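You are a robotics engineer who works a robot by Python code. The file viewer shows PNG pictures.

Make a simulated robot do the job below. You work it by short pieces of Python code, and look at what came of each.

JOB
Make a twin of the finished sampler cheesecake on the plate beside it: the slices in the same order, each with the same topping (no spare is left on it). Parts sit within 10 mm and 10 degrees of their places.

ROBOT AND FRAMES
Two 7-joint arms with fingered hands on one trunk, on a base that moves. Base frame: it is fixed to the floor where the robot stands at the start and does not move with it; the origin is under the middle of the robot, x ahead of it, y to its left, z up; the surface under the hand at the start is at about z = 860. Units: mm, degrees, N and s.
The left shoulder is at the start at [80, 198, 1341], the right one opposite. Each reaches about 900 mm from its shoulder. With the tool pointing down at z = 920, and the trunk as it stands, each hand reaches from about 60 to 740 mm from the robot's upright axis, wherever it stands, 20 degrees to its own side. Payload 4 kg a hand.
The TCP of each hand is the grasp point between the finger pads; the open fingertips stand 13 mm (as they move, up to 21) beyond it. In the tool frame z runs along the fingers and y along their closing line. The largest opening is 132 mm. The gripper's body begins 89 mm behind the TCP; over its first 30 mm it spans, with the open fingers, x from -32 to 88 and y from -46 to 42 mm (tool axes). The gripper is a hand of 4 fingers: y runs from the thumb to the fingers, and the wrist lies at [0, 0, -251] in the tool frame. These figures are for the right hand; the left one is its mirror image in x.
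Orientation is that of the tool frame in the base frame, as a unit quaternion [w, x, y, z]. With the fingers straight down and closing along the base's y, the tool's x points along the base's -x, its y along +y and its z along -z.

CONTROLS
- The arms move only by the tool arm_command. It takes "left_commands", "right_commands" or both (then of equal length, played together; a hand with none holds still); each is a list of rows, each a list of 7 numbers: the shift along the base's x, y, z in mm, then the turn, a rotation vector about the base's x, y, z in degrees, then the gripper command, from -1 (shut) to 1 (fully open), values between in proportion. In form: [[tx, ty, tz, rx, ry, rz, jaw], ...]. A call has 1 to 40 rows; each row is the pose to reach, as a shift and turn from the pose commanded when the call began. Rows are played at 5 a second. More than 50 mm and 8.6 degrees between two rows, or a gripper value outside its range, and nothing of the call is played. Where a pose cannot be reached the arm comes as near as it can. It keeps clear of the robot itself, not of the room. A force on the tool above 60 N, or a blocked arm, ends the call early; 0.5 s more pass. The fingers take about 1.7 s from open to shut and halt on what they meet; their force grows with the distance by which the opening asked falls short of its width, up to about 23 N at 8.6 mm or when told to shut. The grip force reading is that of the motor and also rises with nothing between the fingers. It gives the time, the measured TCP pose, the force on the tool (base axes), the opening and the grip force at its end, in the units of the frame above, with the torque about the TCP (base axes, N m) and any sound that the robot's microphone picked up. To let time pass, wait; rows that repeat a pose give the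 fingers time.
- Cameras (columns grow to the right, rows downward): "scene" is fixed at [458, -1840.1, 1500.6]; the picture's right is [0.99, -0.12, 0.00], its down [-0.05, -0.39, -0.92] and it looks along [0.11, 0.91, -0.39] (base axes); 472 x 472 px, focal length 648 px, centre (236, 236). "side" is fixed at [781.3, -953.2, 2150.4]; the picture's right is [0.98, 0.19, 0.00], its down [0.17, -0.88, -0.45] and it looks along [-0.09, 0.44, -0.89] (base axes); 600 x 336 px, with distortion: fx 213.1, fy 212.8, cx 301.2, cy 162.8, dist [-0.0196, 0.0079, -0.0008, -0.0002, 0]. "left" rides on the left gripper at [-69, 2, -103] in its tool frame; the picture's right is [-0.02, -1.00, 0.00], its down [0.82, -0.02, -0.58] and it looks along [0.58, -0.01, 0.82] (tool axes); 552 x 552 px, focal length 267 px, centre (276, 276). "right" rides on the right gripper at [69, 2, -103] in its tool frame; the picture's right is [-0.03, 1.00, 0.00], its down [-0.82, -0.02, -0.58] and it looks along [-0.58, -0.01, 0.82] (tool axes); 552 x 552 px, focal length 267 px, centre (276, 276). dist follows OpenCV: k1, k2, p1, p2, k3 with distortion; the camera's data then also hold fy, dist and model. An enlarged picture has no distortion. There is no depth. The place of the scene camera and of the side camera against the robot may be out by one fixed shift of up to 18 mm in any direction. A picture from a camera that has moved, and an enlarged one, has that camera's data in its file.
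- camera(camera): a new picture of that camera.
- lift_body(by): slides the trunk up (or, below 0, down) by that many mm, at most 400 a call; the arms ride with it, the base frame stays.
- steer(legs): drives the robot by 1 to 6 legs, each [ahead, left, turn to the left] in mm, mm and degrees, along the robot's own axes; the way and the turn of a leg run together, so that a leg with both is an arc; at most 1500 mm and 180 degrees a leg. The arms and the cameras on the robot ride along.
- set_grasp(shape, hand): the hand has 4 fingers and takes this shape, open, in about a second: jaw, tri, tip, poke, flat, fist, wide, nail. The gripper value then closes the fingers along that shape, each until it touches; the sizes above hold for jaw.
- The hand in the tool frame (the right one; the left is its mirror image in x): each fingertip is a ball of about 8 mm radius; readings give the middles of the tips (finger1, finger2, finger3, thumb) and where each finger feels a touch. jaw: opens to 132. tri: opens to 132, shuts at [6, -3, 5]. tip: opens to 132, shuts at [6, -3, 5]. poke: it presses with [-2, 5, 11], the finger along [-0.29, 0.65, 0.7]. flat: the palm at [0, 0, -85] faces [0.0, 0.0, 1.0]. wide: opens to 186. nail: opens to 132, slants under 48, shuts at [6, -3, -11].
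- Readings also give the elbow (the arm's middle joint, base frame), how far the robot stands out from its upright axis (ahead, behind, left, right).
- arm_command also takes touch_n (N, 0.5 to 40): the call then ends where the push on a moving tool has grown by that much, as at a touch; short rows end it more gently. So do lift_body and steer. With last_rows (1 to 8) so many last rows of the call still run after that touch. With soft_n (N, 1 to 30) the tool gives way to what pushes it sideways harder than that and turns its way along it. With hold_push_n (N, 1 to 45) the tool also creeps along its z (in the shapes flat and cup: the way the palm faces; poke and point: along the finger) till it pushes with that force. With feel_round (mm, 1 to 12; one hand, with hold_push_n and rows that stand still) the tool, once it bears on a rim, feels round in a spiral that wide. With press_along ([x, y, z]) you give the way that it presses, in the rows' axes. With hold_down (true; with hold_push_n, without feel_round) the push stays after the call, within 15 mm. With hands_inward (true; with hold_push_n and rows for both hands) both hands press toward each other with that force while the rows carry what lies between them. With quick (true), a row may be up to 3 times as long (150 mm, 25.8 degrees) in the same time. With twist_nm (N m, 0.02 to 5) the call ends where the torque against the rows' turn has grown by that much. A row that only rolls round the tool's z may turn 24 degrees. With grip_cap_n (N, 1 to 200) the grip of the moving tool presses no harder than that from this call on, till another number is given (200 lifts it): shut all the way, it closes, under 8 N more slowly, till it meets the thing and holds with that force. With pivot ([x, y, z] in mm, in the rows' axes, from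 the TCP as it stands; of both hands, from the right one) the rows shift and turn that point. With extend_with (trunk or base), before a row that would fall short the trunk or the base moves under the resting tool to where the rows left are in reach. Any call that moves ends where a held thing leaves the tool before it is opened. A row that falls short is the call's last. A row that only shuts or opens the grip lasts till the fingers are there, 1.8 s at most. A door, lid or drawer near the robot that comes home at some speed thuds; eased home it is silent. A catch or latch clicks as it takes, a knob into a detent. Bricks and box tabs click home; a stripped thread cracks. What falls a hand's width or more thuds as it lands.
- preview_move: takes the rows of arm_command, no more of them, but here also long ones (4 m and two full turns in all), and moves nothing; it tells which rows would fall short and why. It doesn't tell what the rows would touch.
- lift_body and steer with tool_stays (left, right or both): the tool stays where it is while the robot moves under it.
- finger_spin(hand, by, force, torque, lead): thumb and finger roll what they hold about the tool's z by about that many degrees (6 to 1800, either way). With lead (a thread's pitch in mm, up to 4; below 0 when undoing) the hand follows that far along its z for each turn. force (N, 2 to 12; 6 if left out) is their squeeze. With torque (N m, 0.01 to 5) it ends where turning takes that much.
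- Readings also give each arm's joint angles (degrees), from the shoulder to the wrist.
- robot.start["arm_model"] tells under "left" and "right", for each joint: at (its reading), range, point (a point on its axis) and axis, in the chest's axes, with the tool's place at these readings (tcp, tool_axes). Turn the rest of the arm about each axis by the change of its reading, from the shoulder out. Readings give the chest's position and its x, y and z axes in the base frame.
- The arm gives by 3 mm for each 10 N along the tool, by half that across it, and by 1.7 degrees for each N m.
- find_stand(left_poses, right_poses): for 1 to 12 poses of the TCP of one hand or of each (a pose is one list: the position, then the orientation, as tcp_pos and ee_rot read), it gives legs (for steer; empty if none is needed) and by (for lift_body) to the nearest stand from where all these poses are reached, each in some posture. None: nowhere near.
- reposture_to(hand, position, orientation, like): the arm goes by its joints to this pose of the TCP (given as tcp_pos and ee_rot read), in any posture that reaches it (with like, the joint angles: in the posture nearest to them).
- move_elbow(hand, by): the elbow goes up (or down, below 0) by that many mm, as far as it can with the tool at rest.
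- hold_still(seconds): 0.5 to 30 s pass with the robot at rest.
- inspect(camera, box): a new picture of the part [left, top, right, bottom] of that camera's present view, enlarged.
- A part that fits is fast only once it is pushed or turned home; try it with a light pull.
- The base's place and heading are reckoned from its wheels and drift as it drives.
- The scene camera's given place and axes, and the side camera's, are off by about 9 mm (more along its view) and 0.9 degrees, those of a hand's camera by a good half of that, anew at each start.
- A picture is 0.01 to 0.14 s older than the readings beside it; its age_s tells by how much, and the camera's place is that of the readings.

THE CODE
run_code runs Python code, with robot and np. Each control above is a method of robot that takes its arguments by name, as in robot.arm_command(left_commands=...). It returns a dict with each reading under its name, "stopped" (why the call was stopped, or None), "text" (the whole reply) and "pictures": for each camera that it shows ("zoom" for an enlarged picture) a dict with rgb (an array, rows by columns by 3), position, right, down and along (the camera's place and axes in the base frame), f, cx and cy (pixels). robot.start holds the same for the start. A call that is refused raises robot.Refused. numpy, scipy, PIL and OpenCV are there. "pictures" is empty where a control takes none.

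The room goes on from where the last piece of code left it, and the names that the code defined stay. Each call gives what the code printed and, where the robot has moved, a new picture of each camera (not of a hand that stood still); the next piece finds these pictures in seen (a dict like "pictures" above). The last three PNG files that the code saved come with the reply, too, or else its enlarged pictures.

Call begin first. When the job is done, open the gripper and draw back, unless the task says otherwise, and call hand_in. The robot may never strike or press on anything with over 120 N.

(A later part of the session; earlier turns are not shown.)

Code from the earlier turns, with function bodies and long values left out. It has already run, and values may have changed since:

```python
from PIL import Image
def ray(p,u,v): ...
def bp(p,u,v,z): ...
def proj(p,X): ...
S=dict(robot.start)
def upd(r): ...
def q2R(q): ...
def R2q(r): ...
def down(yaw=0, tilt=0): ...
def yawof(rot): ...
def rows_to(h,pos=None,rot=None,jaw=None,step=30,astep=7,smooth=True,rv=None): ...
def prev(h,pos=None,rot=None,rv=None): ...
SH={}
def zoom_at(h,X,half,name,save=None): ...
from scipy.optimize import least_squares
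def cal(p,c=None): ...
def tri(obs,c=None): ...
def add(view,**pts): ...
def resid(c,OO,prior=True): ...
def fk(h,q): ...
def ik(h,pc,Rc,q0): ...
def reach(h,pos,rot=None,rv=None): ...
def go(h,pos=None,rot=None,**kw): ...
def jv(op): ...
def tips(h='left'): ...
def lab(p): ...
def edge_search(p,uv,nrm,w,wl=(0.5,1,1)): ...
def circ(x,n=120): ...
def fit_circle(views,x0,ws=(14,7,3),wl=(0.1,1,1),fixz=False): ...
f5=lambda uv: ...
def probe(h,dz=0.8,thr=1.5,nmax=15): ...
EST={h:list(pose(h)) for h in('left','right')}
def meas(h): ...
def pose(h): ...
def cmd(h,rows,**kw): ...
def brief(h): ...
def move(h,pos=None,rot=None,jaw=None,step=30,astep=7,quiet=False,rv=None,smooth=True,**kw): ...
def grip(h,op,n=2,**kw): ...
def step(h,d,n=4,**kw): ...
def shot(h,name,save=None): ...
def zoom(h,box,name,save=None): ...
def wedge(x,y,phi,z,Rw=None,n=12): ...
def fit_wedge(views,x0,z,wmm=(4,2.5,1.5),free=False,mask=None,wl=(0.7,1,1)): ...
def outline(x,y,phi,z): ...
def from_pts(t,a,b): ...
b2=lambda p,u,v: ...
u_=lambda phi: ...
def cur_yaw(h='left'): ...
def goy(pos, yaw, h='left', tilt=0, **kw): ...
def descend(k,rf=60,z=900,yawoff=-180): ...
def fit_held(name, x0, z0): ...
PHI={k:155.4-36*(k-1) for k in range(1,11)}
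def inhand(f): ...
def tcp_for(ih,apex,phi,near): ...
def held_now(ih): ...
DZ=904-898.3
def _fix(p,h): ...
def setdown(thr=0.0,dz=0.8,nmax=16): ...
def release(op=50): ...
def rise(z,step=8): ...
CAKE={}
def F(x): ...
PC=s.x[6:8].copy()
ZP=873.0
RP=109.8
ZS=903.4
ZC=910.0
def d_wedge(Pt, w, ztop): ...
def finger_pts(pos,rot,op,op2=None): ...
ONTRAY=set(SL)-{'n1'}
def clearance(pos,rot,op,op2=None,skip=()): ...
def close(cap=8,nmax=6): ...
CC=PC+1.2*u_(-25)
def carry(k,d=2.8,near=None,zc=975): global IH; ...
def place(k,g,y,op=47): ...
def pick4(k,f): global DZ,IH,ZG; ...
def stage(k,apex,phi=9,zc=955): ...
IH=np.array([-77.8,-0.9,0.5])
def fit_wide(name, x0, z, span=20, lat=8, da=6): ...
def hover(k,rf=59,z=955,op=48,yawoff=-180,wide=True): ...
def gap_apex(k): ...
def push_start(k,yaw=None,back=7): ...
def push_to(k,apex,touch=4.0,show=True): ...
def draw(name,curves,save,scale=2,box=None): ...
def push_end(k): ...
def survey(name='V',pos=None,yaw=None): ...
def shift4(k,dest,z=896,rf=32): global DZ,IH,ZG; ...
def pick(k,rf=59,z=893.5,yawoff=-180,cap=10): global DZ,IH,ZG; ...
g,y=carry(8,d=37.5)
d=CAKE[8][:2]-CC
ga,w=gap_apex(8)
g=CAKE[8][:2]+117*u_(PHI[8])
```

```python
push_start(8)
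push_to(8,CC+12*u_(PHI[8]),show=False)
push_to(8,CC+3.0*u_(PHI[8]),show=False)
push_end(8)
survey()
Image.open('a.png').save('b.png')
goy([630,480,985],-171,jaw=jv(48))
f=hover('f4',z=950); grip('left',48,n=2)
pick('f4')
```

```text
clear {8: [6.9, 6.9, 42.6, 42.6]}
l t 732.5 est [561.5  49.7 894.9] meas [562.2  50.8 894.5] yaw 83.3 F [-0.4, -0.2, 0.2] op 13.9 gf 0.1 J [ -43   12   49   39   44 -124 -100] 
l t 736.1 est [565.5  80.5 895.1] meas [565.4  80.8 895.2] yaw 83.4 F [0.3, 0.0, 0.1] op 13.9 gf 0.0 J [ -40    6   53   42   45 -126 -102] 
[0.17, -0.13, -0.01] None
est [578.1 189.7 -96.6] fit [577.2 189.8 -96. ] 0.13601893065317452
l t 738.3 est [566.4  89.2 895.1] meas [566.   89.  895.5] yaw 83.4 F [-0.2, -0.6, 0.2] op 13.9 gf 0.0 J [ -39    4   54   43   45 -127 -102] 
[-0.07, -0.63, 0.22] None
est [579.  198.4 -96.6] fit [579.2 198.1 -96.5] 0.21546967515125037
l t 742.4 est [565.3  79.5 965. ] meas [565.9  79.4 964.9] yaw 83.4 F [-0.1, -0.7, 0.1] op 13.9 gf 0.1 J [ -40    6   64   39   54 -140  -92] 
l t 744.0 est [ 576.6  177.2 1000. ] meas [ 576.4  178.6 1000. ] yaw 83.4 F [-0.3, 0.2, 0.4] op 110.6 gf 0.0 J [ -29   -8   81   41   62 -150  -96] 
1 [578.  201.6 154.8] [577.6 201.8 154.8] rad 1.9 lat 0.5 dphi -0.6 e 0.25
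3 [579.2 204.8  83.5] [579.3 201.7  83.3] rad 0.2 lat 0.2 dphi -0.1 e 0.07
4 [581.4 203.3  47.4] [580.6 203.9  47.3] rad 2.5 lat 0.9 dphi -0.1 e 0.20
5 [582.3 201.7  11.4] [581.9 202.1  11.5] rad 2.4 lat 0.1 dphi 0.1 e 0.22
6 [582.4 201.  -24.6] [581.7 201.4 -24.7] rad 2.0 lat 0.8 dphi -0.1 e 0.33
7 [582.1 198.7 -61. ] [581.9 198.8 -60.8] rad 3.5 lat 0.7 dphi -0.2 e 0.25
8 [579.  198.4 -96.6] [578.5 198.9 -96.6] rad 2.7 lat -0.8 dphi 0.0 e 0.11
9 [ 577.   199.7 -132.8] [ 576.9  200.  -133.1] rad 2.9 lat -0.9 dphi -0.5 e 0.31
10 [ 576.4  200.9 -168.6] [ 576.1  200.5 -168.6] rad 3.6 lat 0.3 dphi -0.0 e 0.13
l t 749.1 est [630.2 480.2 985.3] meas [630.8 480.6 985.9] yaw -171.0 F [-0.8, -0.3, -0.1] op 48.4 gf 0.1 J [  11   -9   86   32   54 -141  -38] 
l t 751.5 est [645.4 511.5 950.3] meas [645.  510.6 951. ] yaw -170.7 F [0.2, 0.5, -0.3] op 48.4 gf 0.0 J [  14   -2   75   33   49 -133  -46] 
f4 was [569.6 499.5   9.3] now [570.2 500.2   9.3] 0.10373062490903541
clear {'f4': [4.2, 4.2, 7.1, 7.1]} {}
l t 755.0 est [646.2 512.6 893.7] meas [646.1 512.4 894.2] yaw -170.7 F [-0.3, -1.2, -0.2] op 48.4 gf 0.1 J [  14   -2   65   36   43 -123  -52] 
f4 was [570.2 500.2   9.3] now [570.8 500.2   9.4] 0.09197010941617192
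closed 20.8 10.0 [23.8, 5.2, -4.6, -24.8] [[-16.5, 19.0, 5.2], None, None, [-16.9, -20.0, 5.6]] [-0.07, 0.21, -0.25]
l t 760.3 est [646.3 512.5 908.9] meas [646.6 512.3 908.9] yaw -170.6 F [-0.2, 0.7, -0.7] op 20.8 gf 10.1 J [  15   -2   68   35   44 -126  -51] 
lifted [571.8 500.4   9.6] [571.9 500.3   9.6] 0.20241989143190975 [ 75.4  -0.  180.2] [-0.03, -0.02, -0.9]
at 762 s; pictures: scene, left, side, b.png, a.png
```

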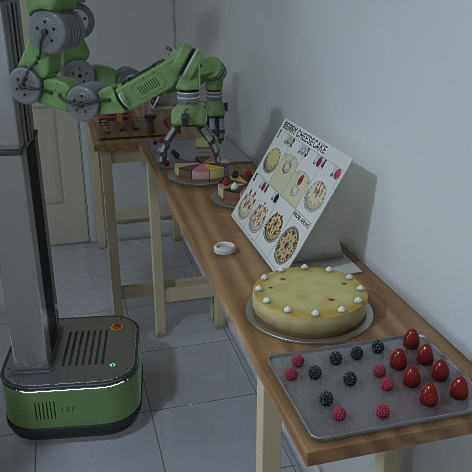

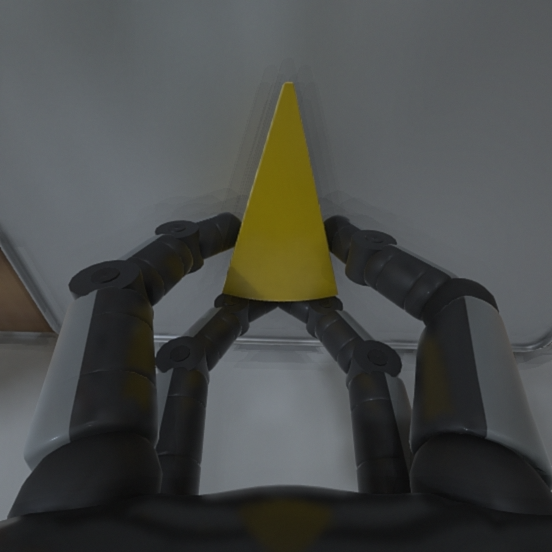

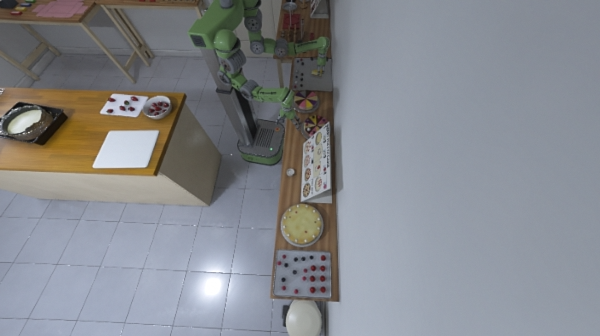

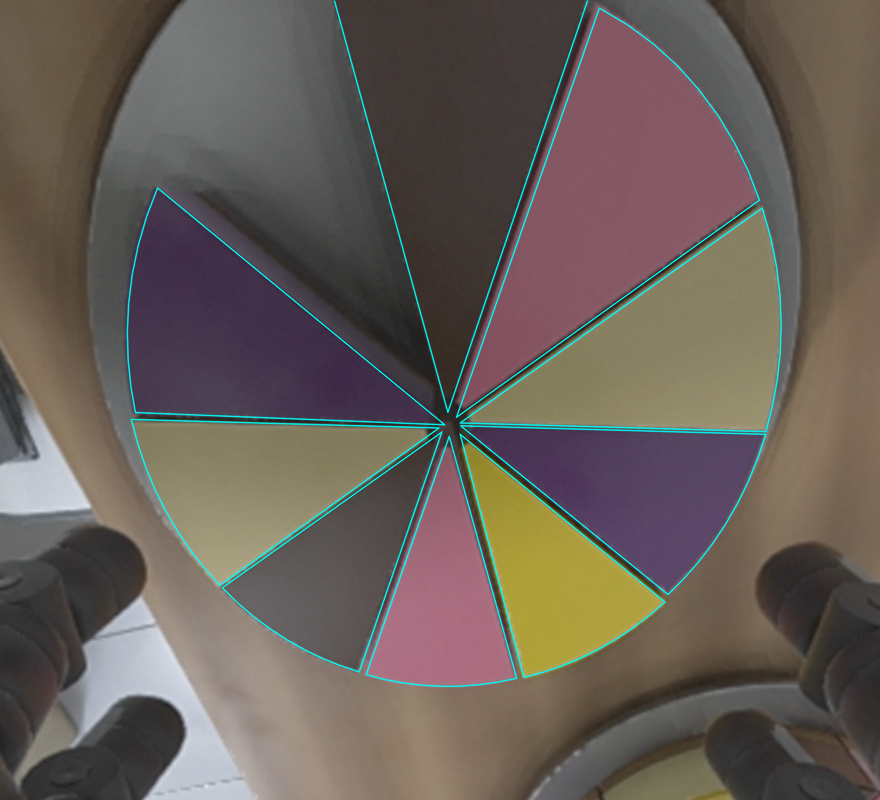

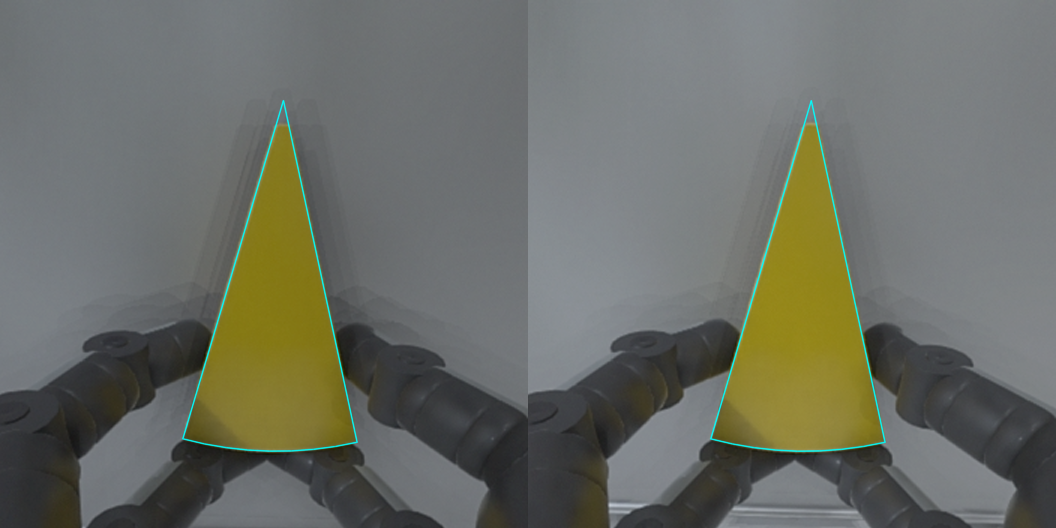

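```python
g,y=carry(2,d=37.5)
place(2,g,y,op=46)
d=CAKE[2][:2]-CC; print(d@u_(PHI[2]),d@u_(PHI[2]+90))
ga,w=gap_apex(2); print(ga,w,(ga-CC)@u_(PHI[2]),(ga-CC)@u_(PHI[2]+90))
g=CAKE[2][:2]+117*u_(PHI[2]); reach('left',[*g,905],down(PHI[2]-180))
zoom_at('right',[480,370,878],28,'o1','b.png');
```

```text
l t 763.4 est [646.4 512.8 975.1] meas [646.6 513.4 975.3] yaw -170.7 F [-0.3, 0.1, -0.3] op 20.8 gf 10.5 J [  15   -2   79   30   52 -137  -44] 
l t 768.8 est [524.7 299.8 975.1] meas [525.2 299.4 975.3] yaw -60.9 F [-0.5, 0.7, -0.6] op 20.8 gf 10.4 J [ -16  -38   92   61   62 -150  107] 
inhand [ 75.4  -0.  180.2] [ 75.1  -0.1 180.3] 0.20242742158431143
  1 [578.  201.6 154.8] (array([577.8, 201.8, 155.2]), 0.22500583601473745)
  5 [582.3 201.7  11.4] (array([582.3, 201.7,  11.4]), 0.0)
  3 [579.2 204.8  83.5] (array([576.7, 205.3,  81.5]), 0.3616120859315105)
  7 [582.1 198.7 -61. ] (array([582.1, 198.7, -61. ]), 0.0)
  9 [ 577.   199.7 -132.8] (array([ 577. ,  199.7, -132.8]), 0.0)
  4 [581.4 203.3  47.4] (array([581.2, 204.3,  47.5]), 0.027916306713084618)
  10 [ 576.4  200.9 -168.6] (array([ 575.7,  200.5, -168.6]), 0.04799794344722208)
  6 [582.4 201.  -24.6] (array([582.4, 201. , -24.6]), 0.0)
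  8 [579.  198.4 -96.6] (array([579. , 198.4, -96.6]), 0.0)
clear {1: [51.6, 5.3, 68.1, 40.7], 3: [3.2, 51.0, 38.5, 66.8]}
l t 774.5 est [524.4 299.9 903.5] meas [523.7 300.1 904.4] yaw -60.9 F [0.4, -1.0, -1.1] op 20.8 gf 9.8 J [ -16  -34   74   68   52 -137   97] 
902.5:-0.9  901.9:-1.2  901.2:-0.4  900.6:1.0  
jaw open 46.1 gf 0.0 [[-18.4, 31.0, 5.2], [17.5, 31.0, 4.3], [18.3, -30.5, 4.8], [-18.6, -31.2, 5.4]] {'left_touch': [[-16.8, 19.1, 4.9], None, None, [-16.7, -19.5, 5.4]]}
released [561.1 235.3 119.3] 0.31454771964415584
l t 783.8 est [524.6 300.6 959.8] meas [524.7 301.  959.4] yaw -61.0 F [0.4, 0.2, -0.2] op 46.1 gf 0.1 J [ -16  -38   88   62   60 -148  104] 
2 [561.1 234.9 119.3] 0.1980927941180135
38.14228606849826 -0.306779269717857
[580.2 199.5] 35.28689083485051 -2.042070135984271 0.38387896350658146
[503.7 336.8 905. ] every row is in reach
at 784 s; pictures: scene, left, side, a.png, b.png
```

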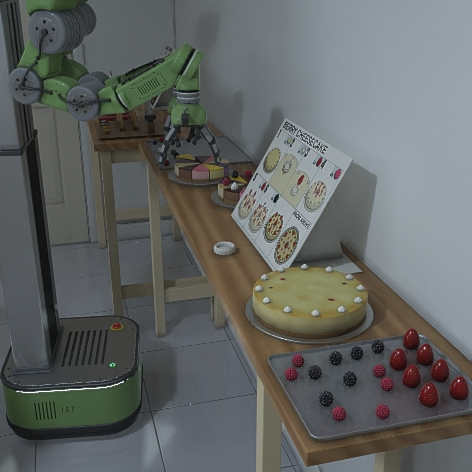

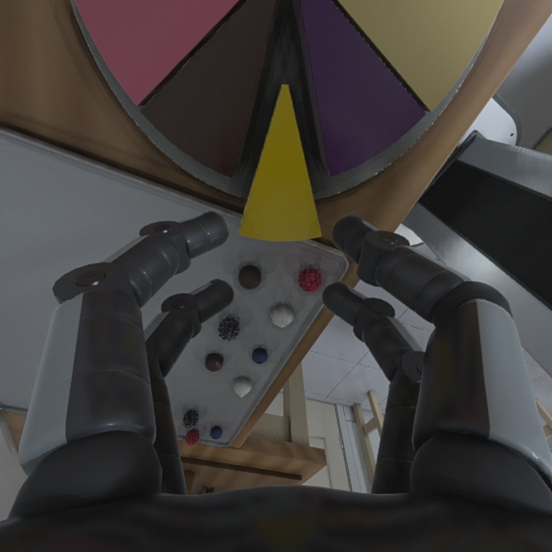

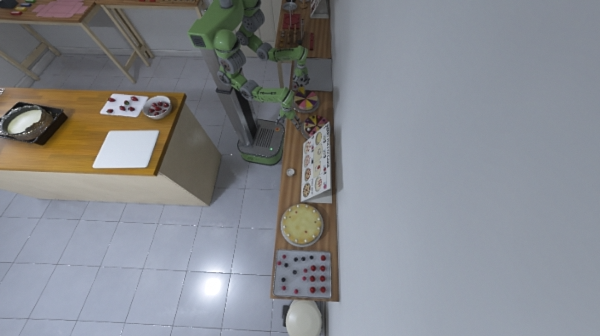

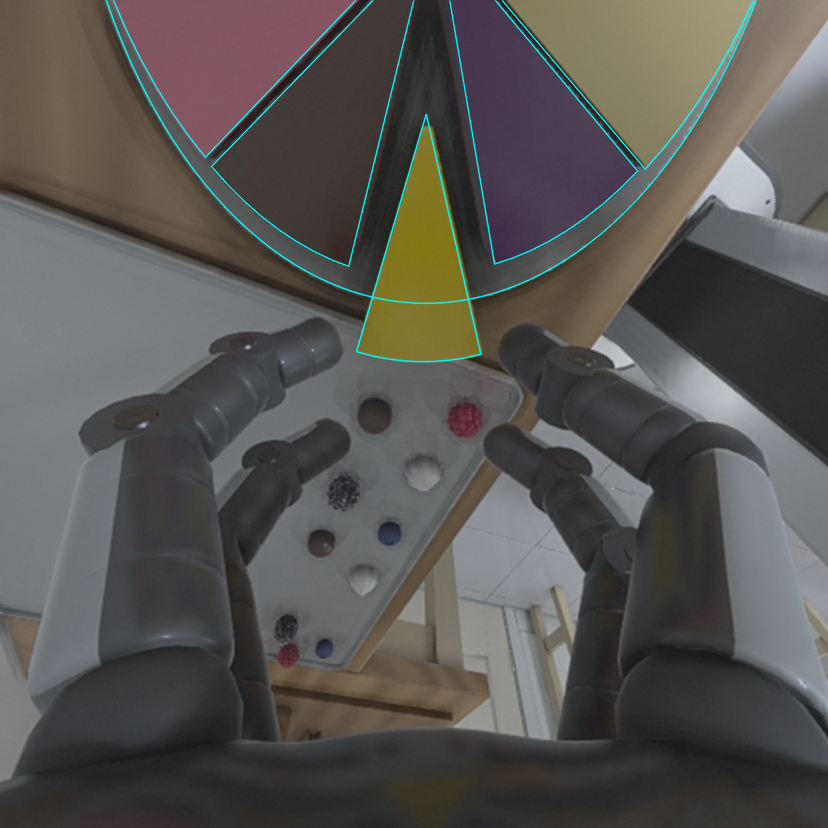

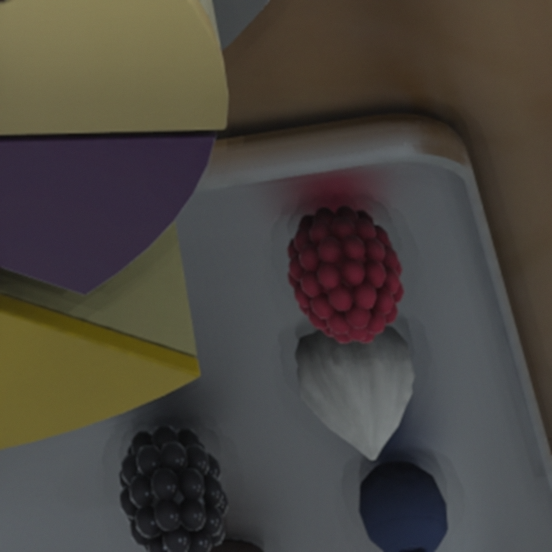

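```python
ZPUSH=906
push_start(2,back=6)
push_to(2,CC+12*u_(PHI[2]),show=False)
push_to(2,CC+3.0*u_(PHI[2]),show=False)
push_end(2)
survey('V1')
Image.open('a.png').save('b.png')
survey('V2',pos=np.array([560,199.]),yaw=-171)
print(fit_circle(['V1'],[*PC,ZP,RP],(5,3),fixz=2),fit_circle(['V2'],[*PC,ZP,RP],(5,3),fixz=2))
```

```text
clear {2: [5.9, 5.9, 41.6, 41.6]}
l t 789.4 est [504.6 336.  906.2] meas [505.4 335.9 906.6] yaw -60.6 F [-0.5, -0.5, 0.5] op 13.9 gf 0.2 J [ -10  -40   75   74   54 -139   93] 
l t 793.0 est [519.6 307.7 906. ] meas [519.3 307.6 905.9] yaw -60.6 F [0.3, 0.1, -0.2] op 13.9 gf 0.0 J [ -15  -36   75   68   53 -138   97] 
[-0.21, 0.0, -0.16] None
est [573.5 211.9 119.4] fit [573.8 212.2 120. ] 0.21434267491682746
l t 795.3 est [524.3 299.7 905.7] meas [524.8 299.2 905. ] yaw -60.6 F [-1.2, 0.3, -0.2] op 13.9 gf 0.0 J [ -16  -34   75   67   53 -138   98] 
[-0.14, 0.35, 0.09] None
est [578.3 203.8 119.4] fit [578.5 204.1 119.9] 0.22951850345333505
l t 799.1 est [519.  308.7 965.4] meas [518.5 309.6 966.2] yaw -60.6 F [0.0, -0.6, 0.4] op 13.9 gf 0.1 J [ -15  -40   88   66   62 -150  106] 
l t 801.4 est [567.3 223.6 999.9] meas [567.3 224.3 999.6] yaw -60.5 F [0.5, 0.6, -0.5] op 109.4 gf 0.1 J [ -24  -19   90   42   62 -150  115] 
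1 [578.  201.6 154.8] [577.7 201.6 155.4] rad 1.7 lat 0.6 dphi -0.0 e 0.41
2 [578.3 203.8 119.4] [578.  204.2 119.9] rad 3.1 lat 0.0 dphi 0.5 e 0.23
3 [579.2 204.8  83.5] [579.3 204.5  83.2] rad 2.9 lat 0.6 dphi -0.2 e 0.39
4 [581.4 203.3  47.4] [580.8 203.2  47.2] rad 2.1 lat 0.2 dphi -0.2 e 0.39
5 [582.3 201.7  11.4] [581.4 202.3  11.5] rad 2.0 lat 0.4 dphi 0.1 e 0.22
6 [582.4 201.  -24.6] [581.5 201.5 -24.5] rad 1.7 lat 0.8 dphi 0.1 e 0.23
7 [582.1 198.7 -61. ] [581.1 199.9 -60.9] rad 2.1 lat 0.5 dphi -0.3 e 0.07
8 [579.  198.4 -96.6] [578.  199.1 -96.7] rad 2.5 lat -1.3 dphi -0.1 e 0.17
9 [ 577.   199.7 -132.8] [ 576.8  200.  -132. ] rad 3.0 lat -1.0 dphi 0.6 e 0.34
10 [ 576.4  200.9 -168.6] [ 575.8  201.2 -168.5] rad 3.8 lat -0.4 dphi 0.1 e 0.18
l t 805.8 est [560.1 199.2 999.7] meas [560.2 199.7 998.9] yaw -171.1 F [-1.2, -0.9, -0.7] op 109.5 gf 0.0 J [ -28  -15   81   50   65 -154   12] 
1 [578.  201.6 154.8] [578.7 201.6 155.2] rad 0.8 lat 0.3 dphi -0.2 e 0.34
2 [578.3 203.8 119.4] [579.3 203.5 120. ] rad 1.9 lat -0.7 dphi 0.6 e 0.16
3 [579.2 204.8  83.5] [580.1 203.8  84. ] rad 2.4 lat -0.3 dphi 0.6 e 0.35
4 [581.4 203.3  47.4] [581.6 203.3  47.4] rad 2.7 lat -0.3 dphi -0.0 e 0.18
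5 [582.3 201.7  11.4] [582.8 201.7  11.2] rad 3.2 lat -0.5 dphi -0.2 e 0.18
6 [582.4 201.  -24.6] [582.3 200.6 -24.6] rad 2.9 lat 0.3 dphi 0.0 e 0.42
7 [582.1 198.7 -61. ] [583.  198.1 -60.7] rad 4.7 lat 1.3 dphi -0.1 e 0.24
8 [579.  198.4 -96.6] [579.4 198.2 -96.4] rad 3.3 lat 0.2 dphi 0.2 e 0.26
9 [ 577.   199.7 -132.8] [ 578.1  199.  -133.1] rad 2.8 lat 0.6 dphi -0.5 e 0.38
10 [ 576.4  200.9 -168.6] [ 576.8  199.8 -168.8] rad 3.0 lat 1.1 dphi -0.2 e 0.29
(array([577.5, 203.6, 873. , 109.8]), np.float64(0.3414716018453152)) (array([578.4, 202.5, 873. , 109.8]), np.float64(0.244676664918552))
at 806 s; pictures: scene, left, side, b.png, a.png
```

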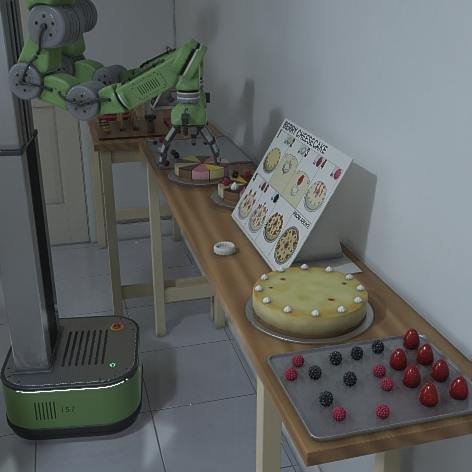

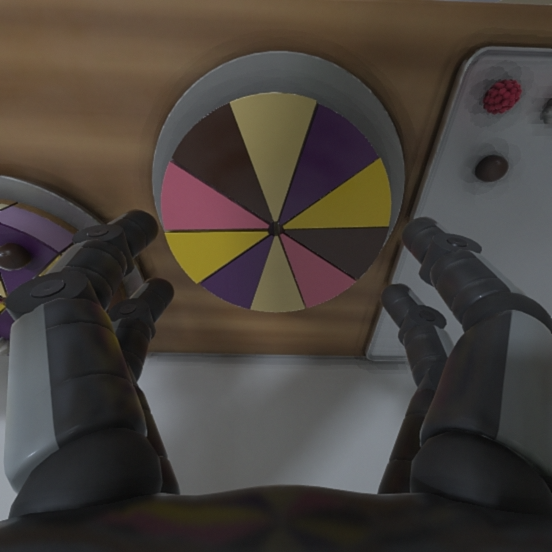

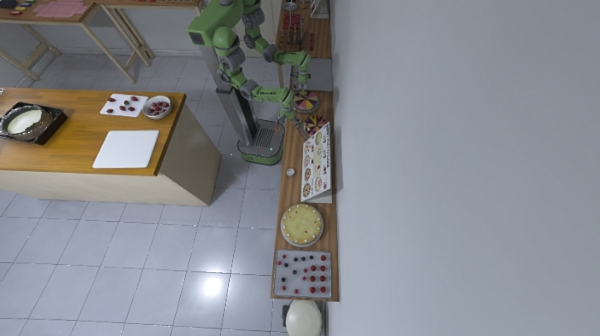

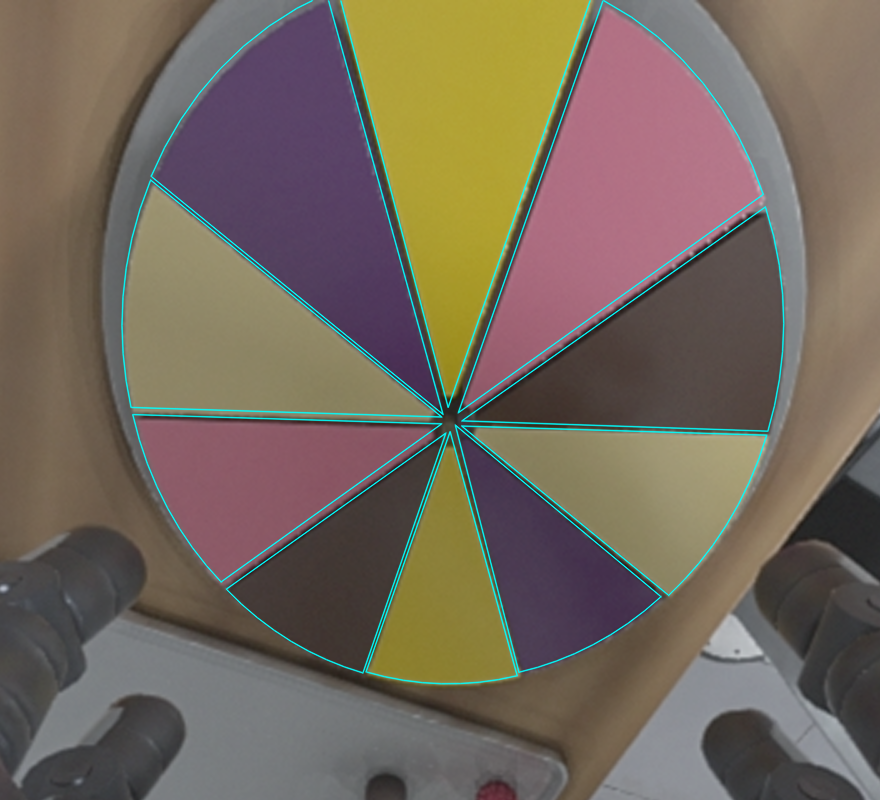

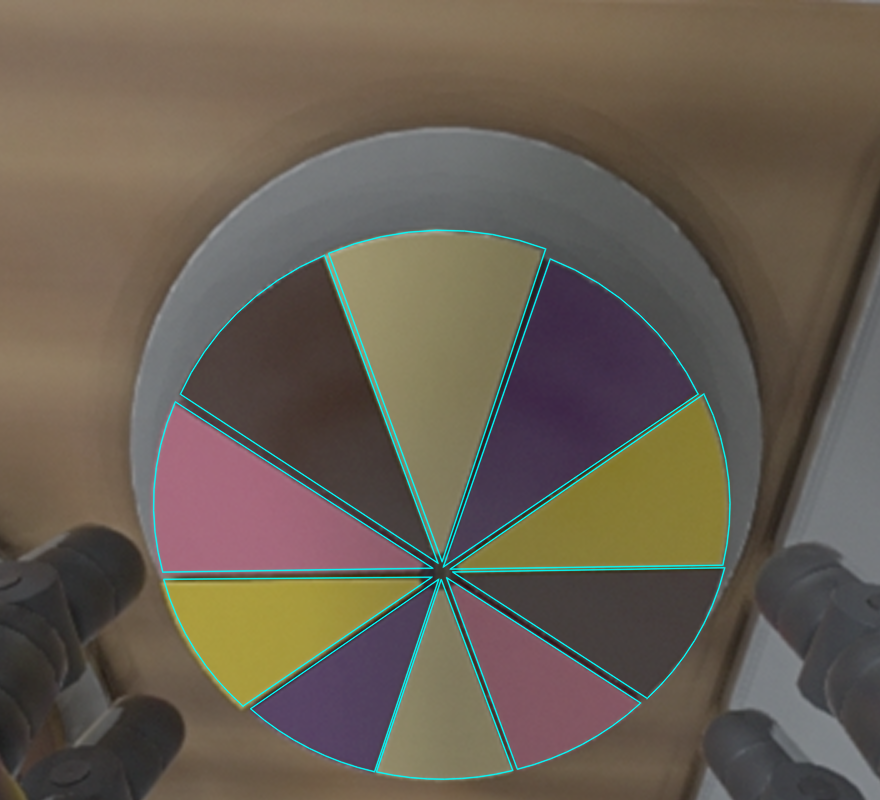

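```python
ps=shot('side','sd')
for uv in [(185,95),(157,175)]: print([bp(ps,*uv,z) for z in(850,900)])
for uv in [(221,158),(210,205)]: print(bp(ps,*uv,0))
TOP=dict(rasp1=(473,335),mer1=(465,396),blue1=(457,458),mer2=(446,520),blue2=(425,646),choc1=(513,371),black1=(503,433),choc2=(493,496),black2=(473,621),rasp2=(453,672))
for k,v in TOP.items(): reach('left',[v[0]+18,v[1],882],down(-171))
zoom('side',[140,60,300,220],'sdz','a.png');
```

```text
[array([-390.3,  114.7,  850. ]), array([-345.2,   73.6,  900. ])]
[array([-266.4, -583.7,  850. ]), array([-226.1, -597.9,  900. ])]
[-337.2   -6.6    0. ]
[-252.3 -547.8    0. ]
[491 335 882] every row is in reach
[483 396 882] every row is in reach
[475 458 882] every row is in reach
[464 520 882] every row is in reach
[443 646 882] every row is in reach
[531 371 882] every row is in reach
[521 433 882] every row is in reach
[511 496 882] every row is in reach
[491 621 882] every row is in reach
[471 672 882] every row is in reach
at 806 s; pictures: scene, side, a.png
```

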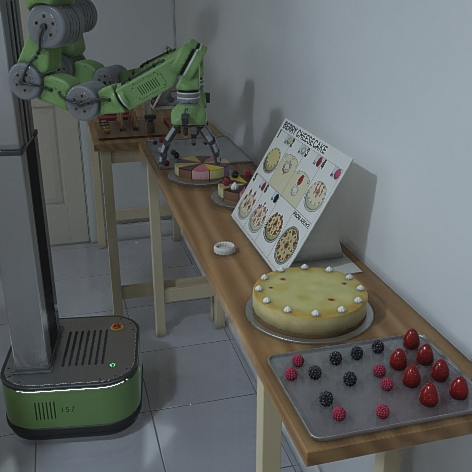

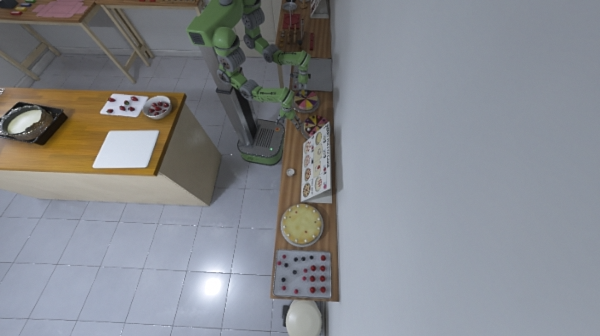

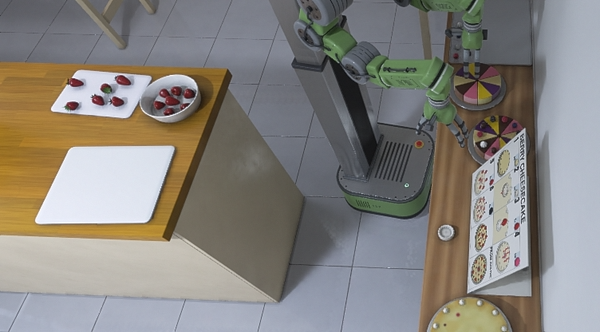

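```python
r=upd(robot.steer(legs=[[-50,0,0]])); print(r['robot x, y, heading'],r['stopped'])
for h in('left','right'): EST[h]=list(meas(h))
def survey_all(name,pos,yaw,z=1000):
    goy([*pos,z],yaw,jaw=jv(110)); step('left',[0,0,0.5],3); shot('left',name)
    # common shift first, then each slice
    F_={j:fit_wedge([name],CAKE[j],ZC,wmm=(2,1.2))[0] for j in CAKE}
    c,e=fit_circle([name],[*PC,ZP,RP],(5,3),fixz=2)
    cc=np.median([F_[j][:2]-CAKE[j][:2] for j in CAKE],0); print(name,'plate',c[:2]-PC,e,'cake shift',cc,'dphi',np.median([F_[j][2]-CAKE[j][2] for j in CAKE]))
    return F_
F1=survey_all('V3',[565,199],-171)
draw('V3',[outline(*CAKE[j],ZC) for j in CAKE]+[circ([*PC,ZP,RP])],'a.png',2,[100,0,452,340])
goy([490,410,965],-171,jaw=jv(60)); shot('left','Q1','b.png')
goy([465,570,965],-171); shot('left','Q2','c.png')
```

```text
[61.2, 195.7, 0.0] None
l t 809.2 est [ 565.8  198.7 1000.1] meas [ 567.8  198.  1000.5] yaw -171.1 F [-0.3, -0.4, -0.2] op 109.5 gf 0.0 J [ -25    0   72   39   58 -145    1] 
V3 plate [-1.8  0.4] 0.18141056690237511 cake shift [-1.2 -0.4] dphi 0.08172922507489488
l t 812.4 est [490.3 409.7 965.1] meas [491.  409.1 965.3] yaw -170.9 F [-0.1, 0.0, 0.6] op 59.3 gf 0.0 J [   3  -34   81   66   60 -148  -23] 
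l t 815.1 est [465.4 570.  964.9] meas [466.3 569.9 964.7] yaw -170.9 F [0.1, -0.7, 1.1] op 59.3 gf 0.1 J [  28  -28   77   63   60 -148  -49]
at 815 s; pictures: scene, right, left, side, a.png, b.png, c.png
```

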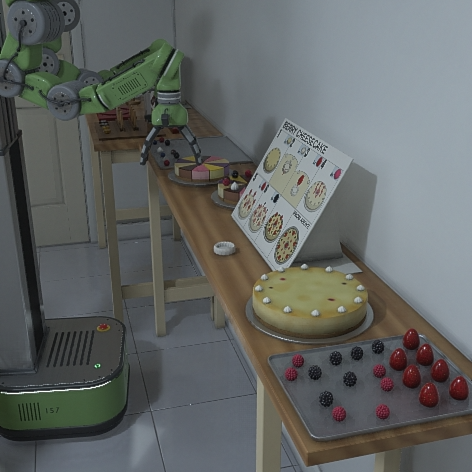

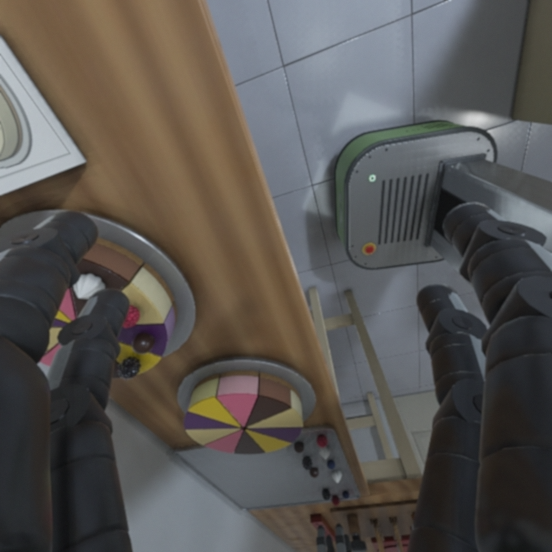

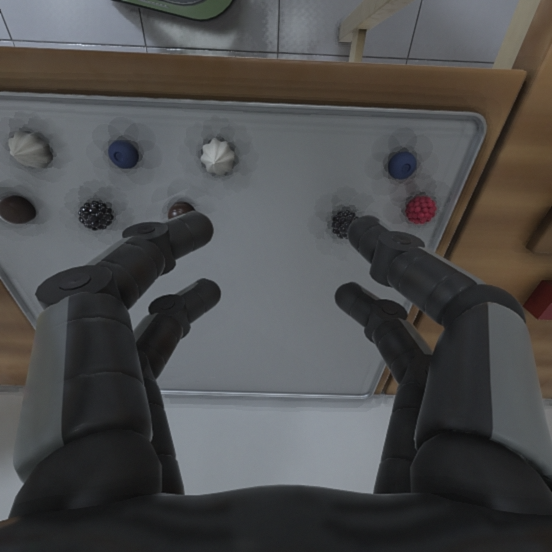

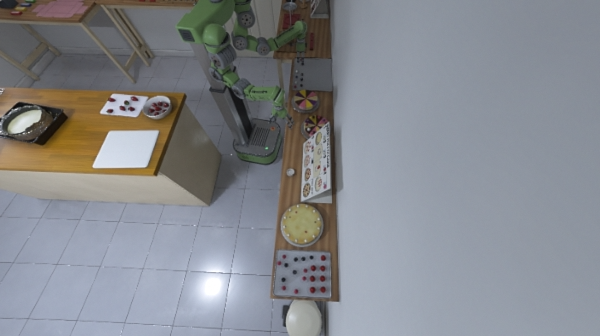

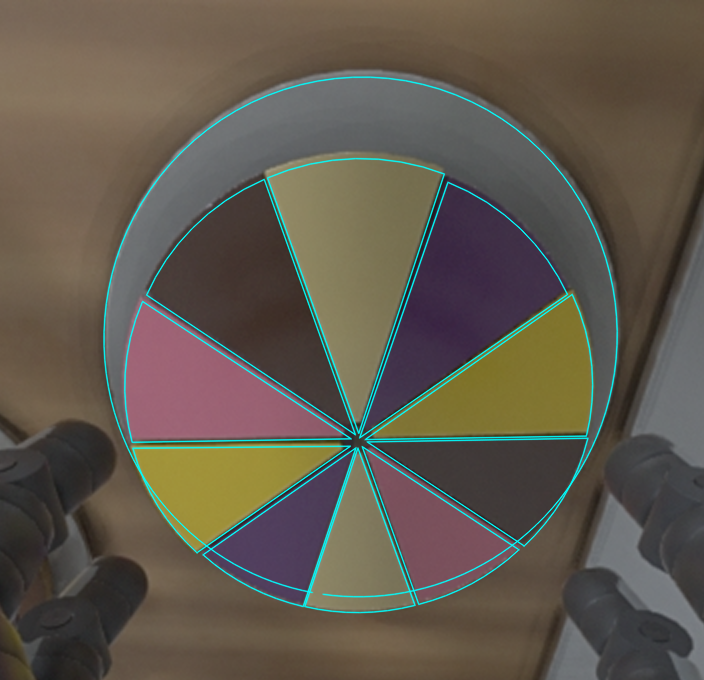

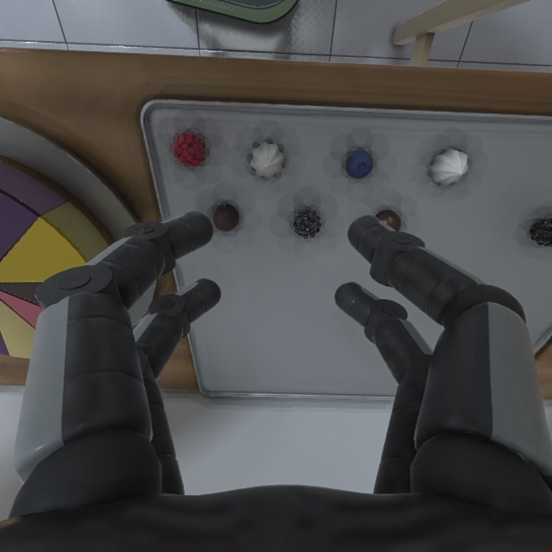

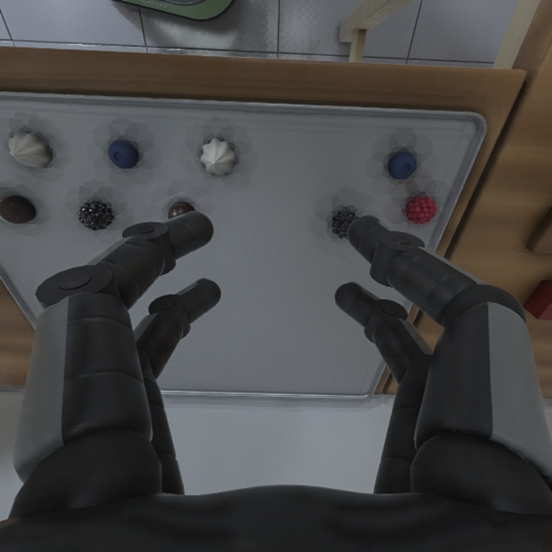

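```python
goy([570,540,930],-171,jaw=jv(30)); grip('left',30)
goy([570,540,884],-171,step=6)
probe('left',nmax=12)
rise(930,10)
goy([590,470,930],9,jaw=jv(90))
zoom_at('left',[475,480,876],110,'Q3','a.png')
p=shot('scene','sc');u,v=proj(p,[480,450,876])[0]; zoom('scene',[u-25,v-25,u+25,v+25],'sz','b.png')
u,v=proj(p,[680,-40,925])[0]; zoom('scene',[u-25,v-25,u+25,v+25],'sz','c.png');
```

```text
l t 817.0 est [570.3 540.  930. ] meas [571.1 540.1 929.9] yaw -171.1 F [-0.7, 0.1, 0.5] op 28.9 gf 0.0 J [  19   -3   60   49   50 -134  -50] 
l t 819.7 est [569.9 540.  883.8] meas [569.7 540.1 883.3] yaw -171.1 F [-0.6, 0.1, 0.7] op 29.0 gf 0.0 J [  19   -2   52   51   45 -127  -55] 
[569.8 540.1 882.8] [0.26, 0.19, 0.13]
[569.7 539.9 882.3] [-0.17, 0.15, -0.02]
[570.  539.8 881.4] [-0.15, -0.07, 0.11]
[570.3 540.1 880.8] [-0.26, -0.28, 0.01]
[570.3 540.3 880. ] [-0.26, 0.24, -0.19]
[570.2 540.4 879.1] [-0.12, 0.02, -0.2]
[570.2 540.5 878.4] [0.01, -0.28, 0.73]
[570.1 540.4 877.9] [0.23, 0.61, 1.95]
l t 830.6 est [570.1 540.7 929.8] meas [569.9 541.3 929.4] yaw -171.3 F [-0.1, -0.2, -0.1] op 29.5 gf 0.0 J [  19   -4   60   50   50 -135  -49] 
l t 837.3 est [589.7 470.1 930.2] meas [589.  470.2 930.6] yaw 9.1 F [0.0, 0.3, -0.3] op 89.1 gf 0.1 J [  10   -8   86   18   40 -118  129]
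at 837 s; pictures: scene, left, side, a.png, b.png, c.png
```

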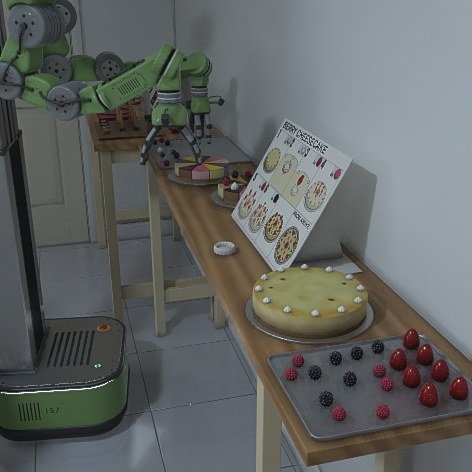

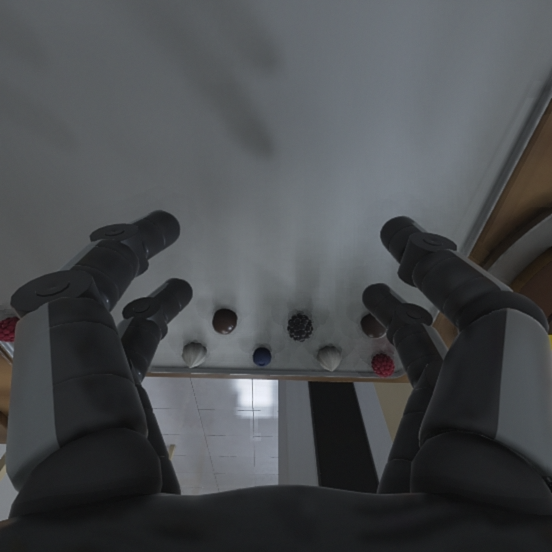

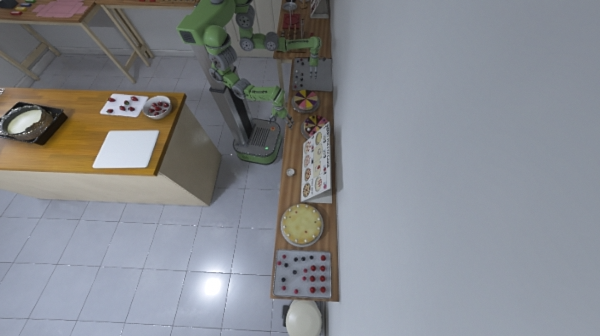

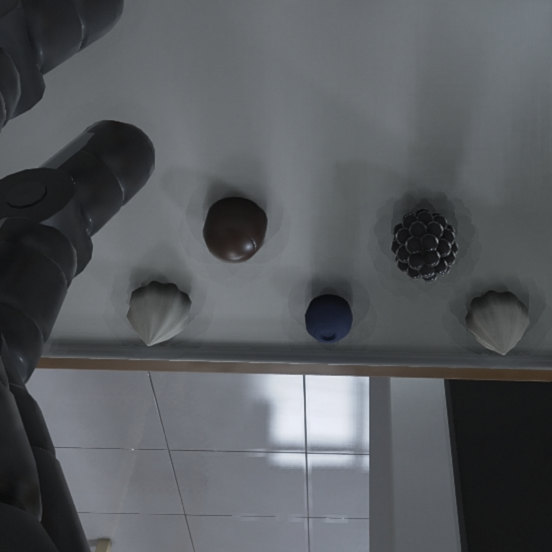

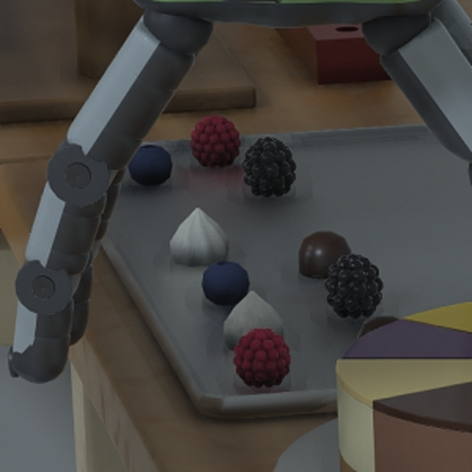

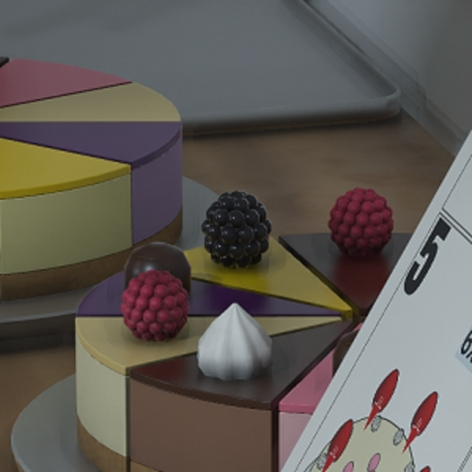

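```python
ZF=865.0
TY=dict(rasp=(11,10.6),black=(12.3,11.3),blue=(8,9.0),choc=(7.5,10.0),mer=(6.5,11.2))
ty=lambda k:TY[k.rstrip('12')]
def sil(p,c,r,n=48):
    o=np.array(p['position']); d=np.array(c)-o; D=np.linalg.norm(d); d/=D
    a=np.cross(d,[1,0.1,0]); a/=np.linalg.norm(a); b=np.cross(d,a); t=np.linspace(0,2*np.pi,n,endpoint=False)
    return np.array(c)-d*r*r/D+r*np.sqrt(1-r*r/D/D)*(np.outer(np.cos(t),a)+np.outer(np.sin(t),b))
def fit_ball(name,xy,z,r0,wmm=(4,2.5,1.6)):
    p=cal(SH[name]); x=np.array([*xy,r0],float)
    for w in wmm:
        X=sil(p,[x[0],x[1],z],x[2]); uv=proj(p,X); t=np.roll(uv,-1,0)-np.roll(uv,1,0); t/=np.linalg.norm(t,axis=1)[:,None]; nr=np.c_[t[:,1],-t[:,0]]
        sc=p['f']/np.mean((X-p['position'])@p['along'])
        e,g=edge_search(SH[name],uv,nr,max(w*sc,1.5),(1,1,1)); m=g>0.8
        s=least_squares(lambda y:np.r_[((proj(p,sil(p,[y[0],y[1],z],y[2]))-e)*nr).sum(1)[m]/sc,(y[2]-r0)*2],x,loss='soft_l1',f_scale=0.5); x=s.x
    return x,float(np.median(np.abs(s.fun)))
px={'Q1':dict(rasp1=(189,150),mer1=(267,160),blue1=(360,163),choc1=(226,216),black1=(307,222)),'Q2':dict(mer2=(217,157),blue2=(402,164),rasp2=(421,209),black2=(344,223),choc2=(182,214))}
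for n in px:
    cs=[]
    for k,uv in px[n].items():
        zc,r0=ty(k); x0=bp(cal(SH[n]),*uv,ZF+zc)[:2]
        x,e=fit_ball(n,x0,ZF+zc,r0) if k not in('black2','choc2') else (np.r_[x0,r0],9)
        print(k,TOP[k],x0,x,e); TOP[k]=x[:2]; cs.append(sil(cal(SH[n]),[*x[:2],ZF+zc],x[2]))
    draw(n,cs,{'Q1':'a.png','Q2':'b.png'}[n],2.5,[100,80,500,280])
q1,q2=cal(SH['Q1']),cal(SH['Q2'])
RIM=[(bp(q1,146,125,871),bp(q1,203,385,871)),(bp(q1,165,104,871),bp(q2,470,117,871)),(bp(q2,482,130,871),bp(q2,376,385,871))]
print(RIM)
```

```text
rasp1 (473, 335) [464.8 344. ] [465.1 344.6  10.2] 0.12764895652128547
mer1 (465, 396) [462.3 396. ] [462.6 396.1  10.7] 0.4013983458442281
blue1 (457, 458) [452.  459.4] [453.3 459.3   9. ] 0.10996050879893574
choc1 (513, 371) [508.2 371.3] [509.7 371.6  10.3] 0.23397185224482198
black1 (503, 433) [499.4 433.5] [501.2 434.   10.6] 0.29631391990765465
mer2 (446, 520) [441.8 522.1] [442.1 522.8  10.8] 0.464144357002303
blue2 (425, 646) [422.4 648.3] [423.5 648.8   9. ] 0.16537368319312146
rasp2 (453, 672) [449.  675.1] [449.9 675.1  10.2] 0.10192517320025335
black2 (473, 621) [469.9 621.8] [469.9 621.8  11.3] 9
choc2 (493, 496) [487.9 498.1] [487.9 498.1  10. ] 9
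[(array([455.9, 315.1, 871. ]), array([741.1, 360.2, 871. ])), (array([441.8, 327.8, 871. ]), array([388.3, 679.1, 871. ])), (array([393.5, 691.1, 871. ]), array([674., 735., 871.]))]
at 837 s; pictures: a.png, b.png
```

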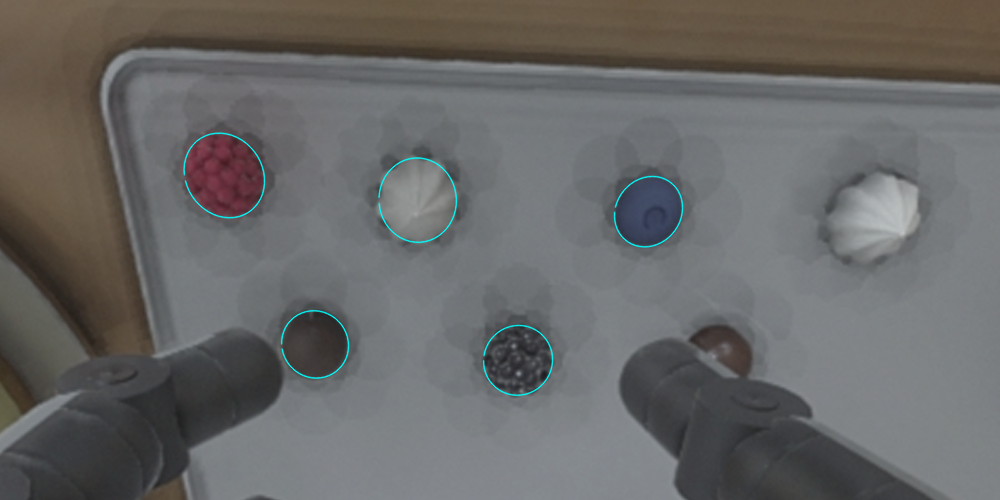

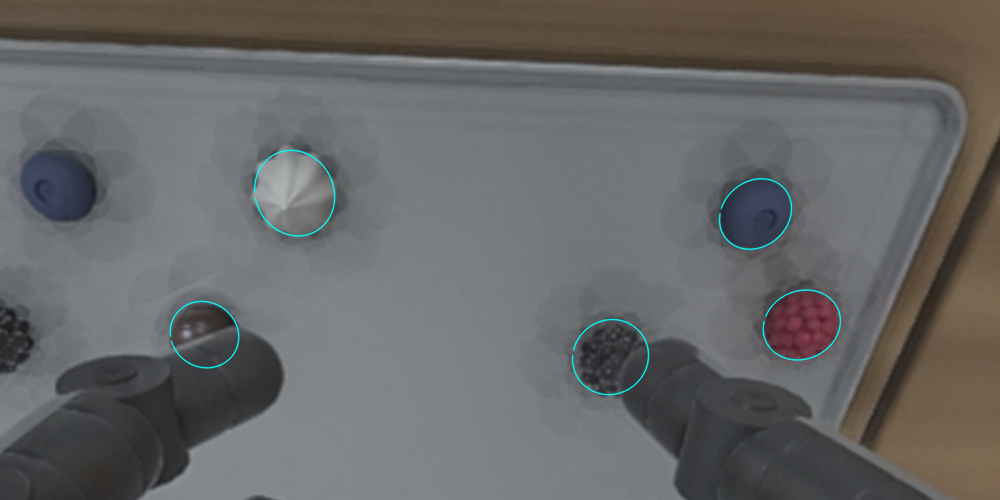

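```python
TY=dict(rasp=(11,10.3),black=(12.3,10.8),blue=(8,9.0),choc=(7.5,10.2),mer=(6.5,11.0))
HT=dict(rasp=22,black=25,blue=16.5,choc=17,mer=22)
GZ=dict(rasp=16.2,black=17.3,blue=14.6,choc=14.6,mer=14.4)   # TCP over the surface at the grasp
CC2=CC+np.array([-1.0,-0.2]); RT=66.0
SPOT={k:CC2+RT*u_(PHI[k]) for k in PHI}
def tball(k,xy,z0):
    t=k.rstrip('12'); r=TY[t][1]+0.5
    out=[[*xy,z0+TY[t][0],r]]
    if t=='mer': out.append([*xy,z0+17,5])
    if t=='black': out.append([*xy,z0+15,10])
    return out
def tcp_top(xy,yaw): return np.array(xy)+18*u_(yaw+180)
def tclear(xy,z,yaw,op,balls,rim=False):
    pos=np.array([*tcp_top(xy,yaw),z]); Pn=[]
    for o2 in(op,op*0.66,op*0.33,0): Pn+=finger_pts(pos,down(yaw),op if o2==op else 19,o2)
    Pn=np.vstack(Pn); d=99
    for b in balls: d=min(d,np.min(np.linalg.norm(Pn[:,:3]-b[:3],axis=1)-Pn[:,3]-b[3]))
    if rim:
        for a,b in RIM:
            a=np.r_[a[:2],868.5];b=np.r_[b[:2],868.5]; u=(b-a)/np.linalg.norm(b-a); v=Pn[:,:3]-a
            d=min(d,np.min(np.linalg.norm(v-np.outer(v@u,u),axis=1)-Pn[:,3]-5.5))
    return d
def best_yaw(xy,z,op,balls,rim,pref,lo=-290,hi=-45,cap=9):
    ys=np.arange(lo,hi+1,3.); c=np.array([tclear(xy,z,y,op,balls,rim) for y in ys])
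    i=np.argmax(np.minimum(c,cap)-0.01*np.abs(ys-pref)); return ys[i],c[i]
ORDER=[(8,'choc1'),(7,'blue1'),(6,'mer1'),(9,'mer2'),(10,'rasp1'),(1,'choc2'),(2,'black2'),(3,'rasp2'),(4,'blue2'),(5,'black1')]
LEFT=set(TOP); DONE={}
def plan(k,t,left,done):
    tt=t.rstrip('12'); op=2*TY[tt][1]+9
    yp,cp=best_yaw(SPOT[k],ZC+GZ[tt],op-2,[np.array(b) for j,(n,xy) in done.items() for b in tball(n,xy,ZC)],False,-171)
    yg,cg=best_yaw(TOP[t],ZF+GZ[tt],op,[np.array(b) for n in left if n!=t for b in tball(n,TOP[n],ZF)],True,-171)
    return op,yg,cg,yp,cp
l=set(TOP);dn={}
for k,t in ORDER:
    print(k,t,np.array(plan(k,t,l,dn))); l.discard(t); dn[k]=(t,SPOT[k])
```

```text
8 choc1 [  29.4 -155.     9.2 -170.    99. ]
7 blue1 [  27.  -209.     0.3 -170.    25.3]
6 mer1 [  31.  -203.     1.4 -170.    15. ]
9 mer2 [  31.  -140.     4.7  -71.     9.9]
10 rasp1 [  29.6 -131.    -0.6 -107.     9.9]
1 choc2 [  29.4 -170.    11.3 -143.     9.3]
2 black2 [  30.6 -176.     9.4 -170.    14.2]
3 rasp2 [  29.6 -254.     2.5 -170.    24.7]
4 blue2 [  27.  -188.     9.1 -170.    14.5]
5 black1 [  30.6 -170.    61.1 -125.     4.4]
at 837 s; pictures: none, as the robot has not moved
```

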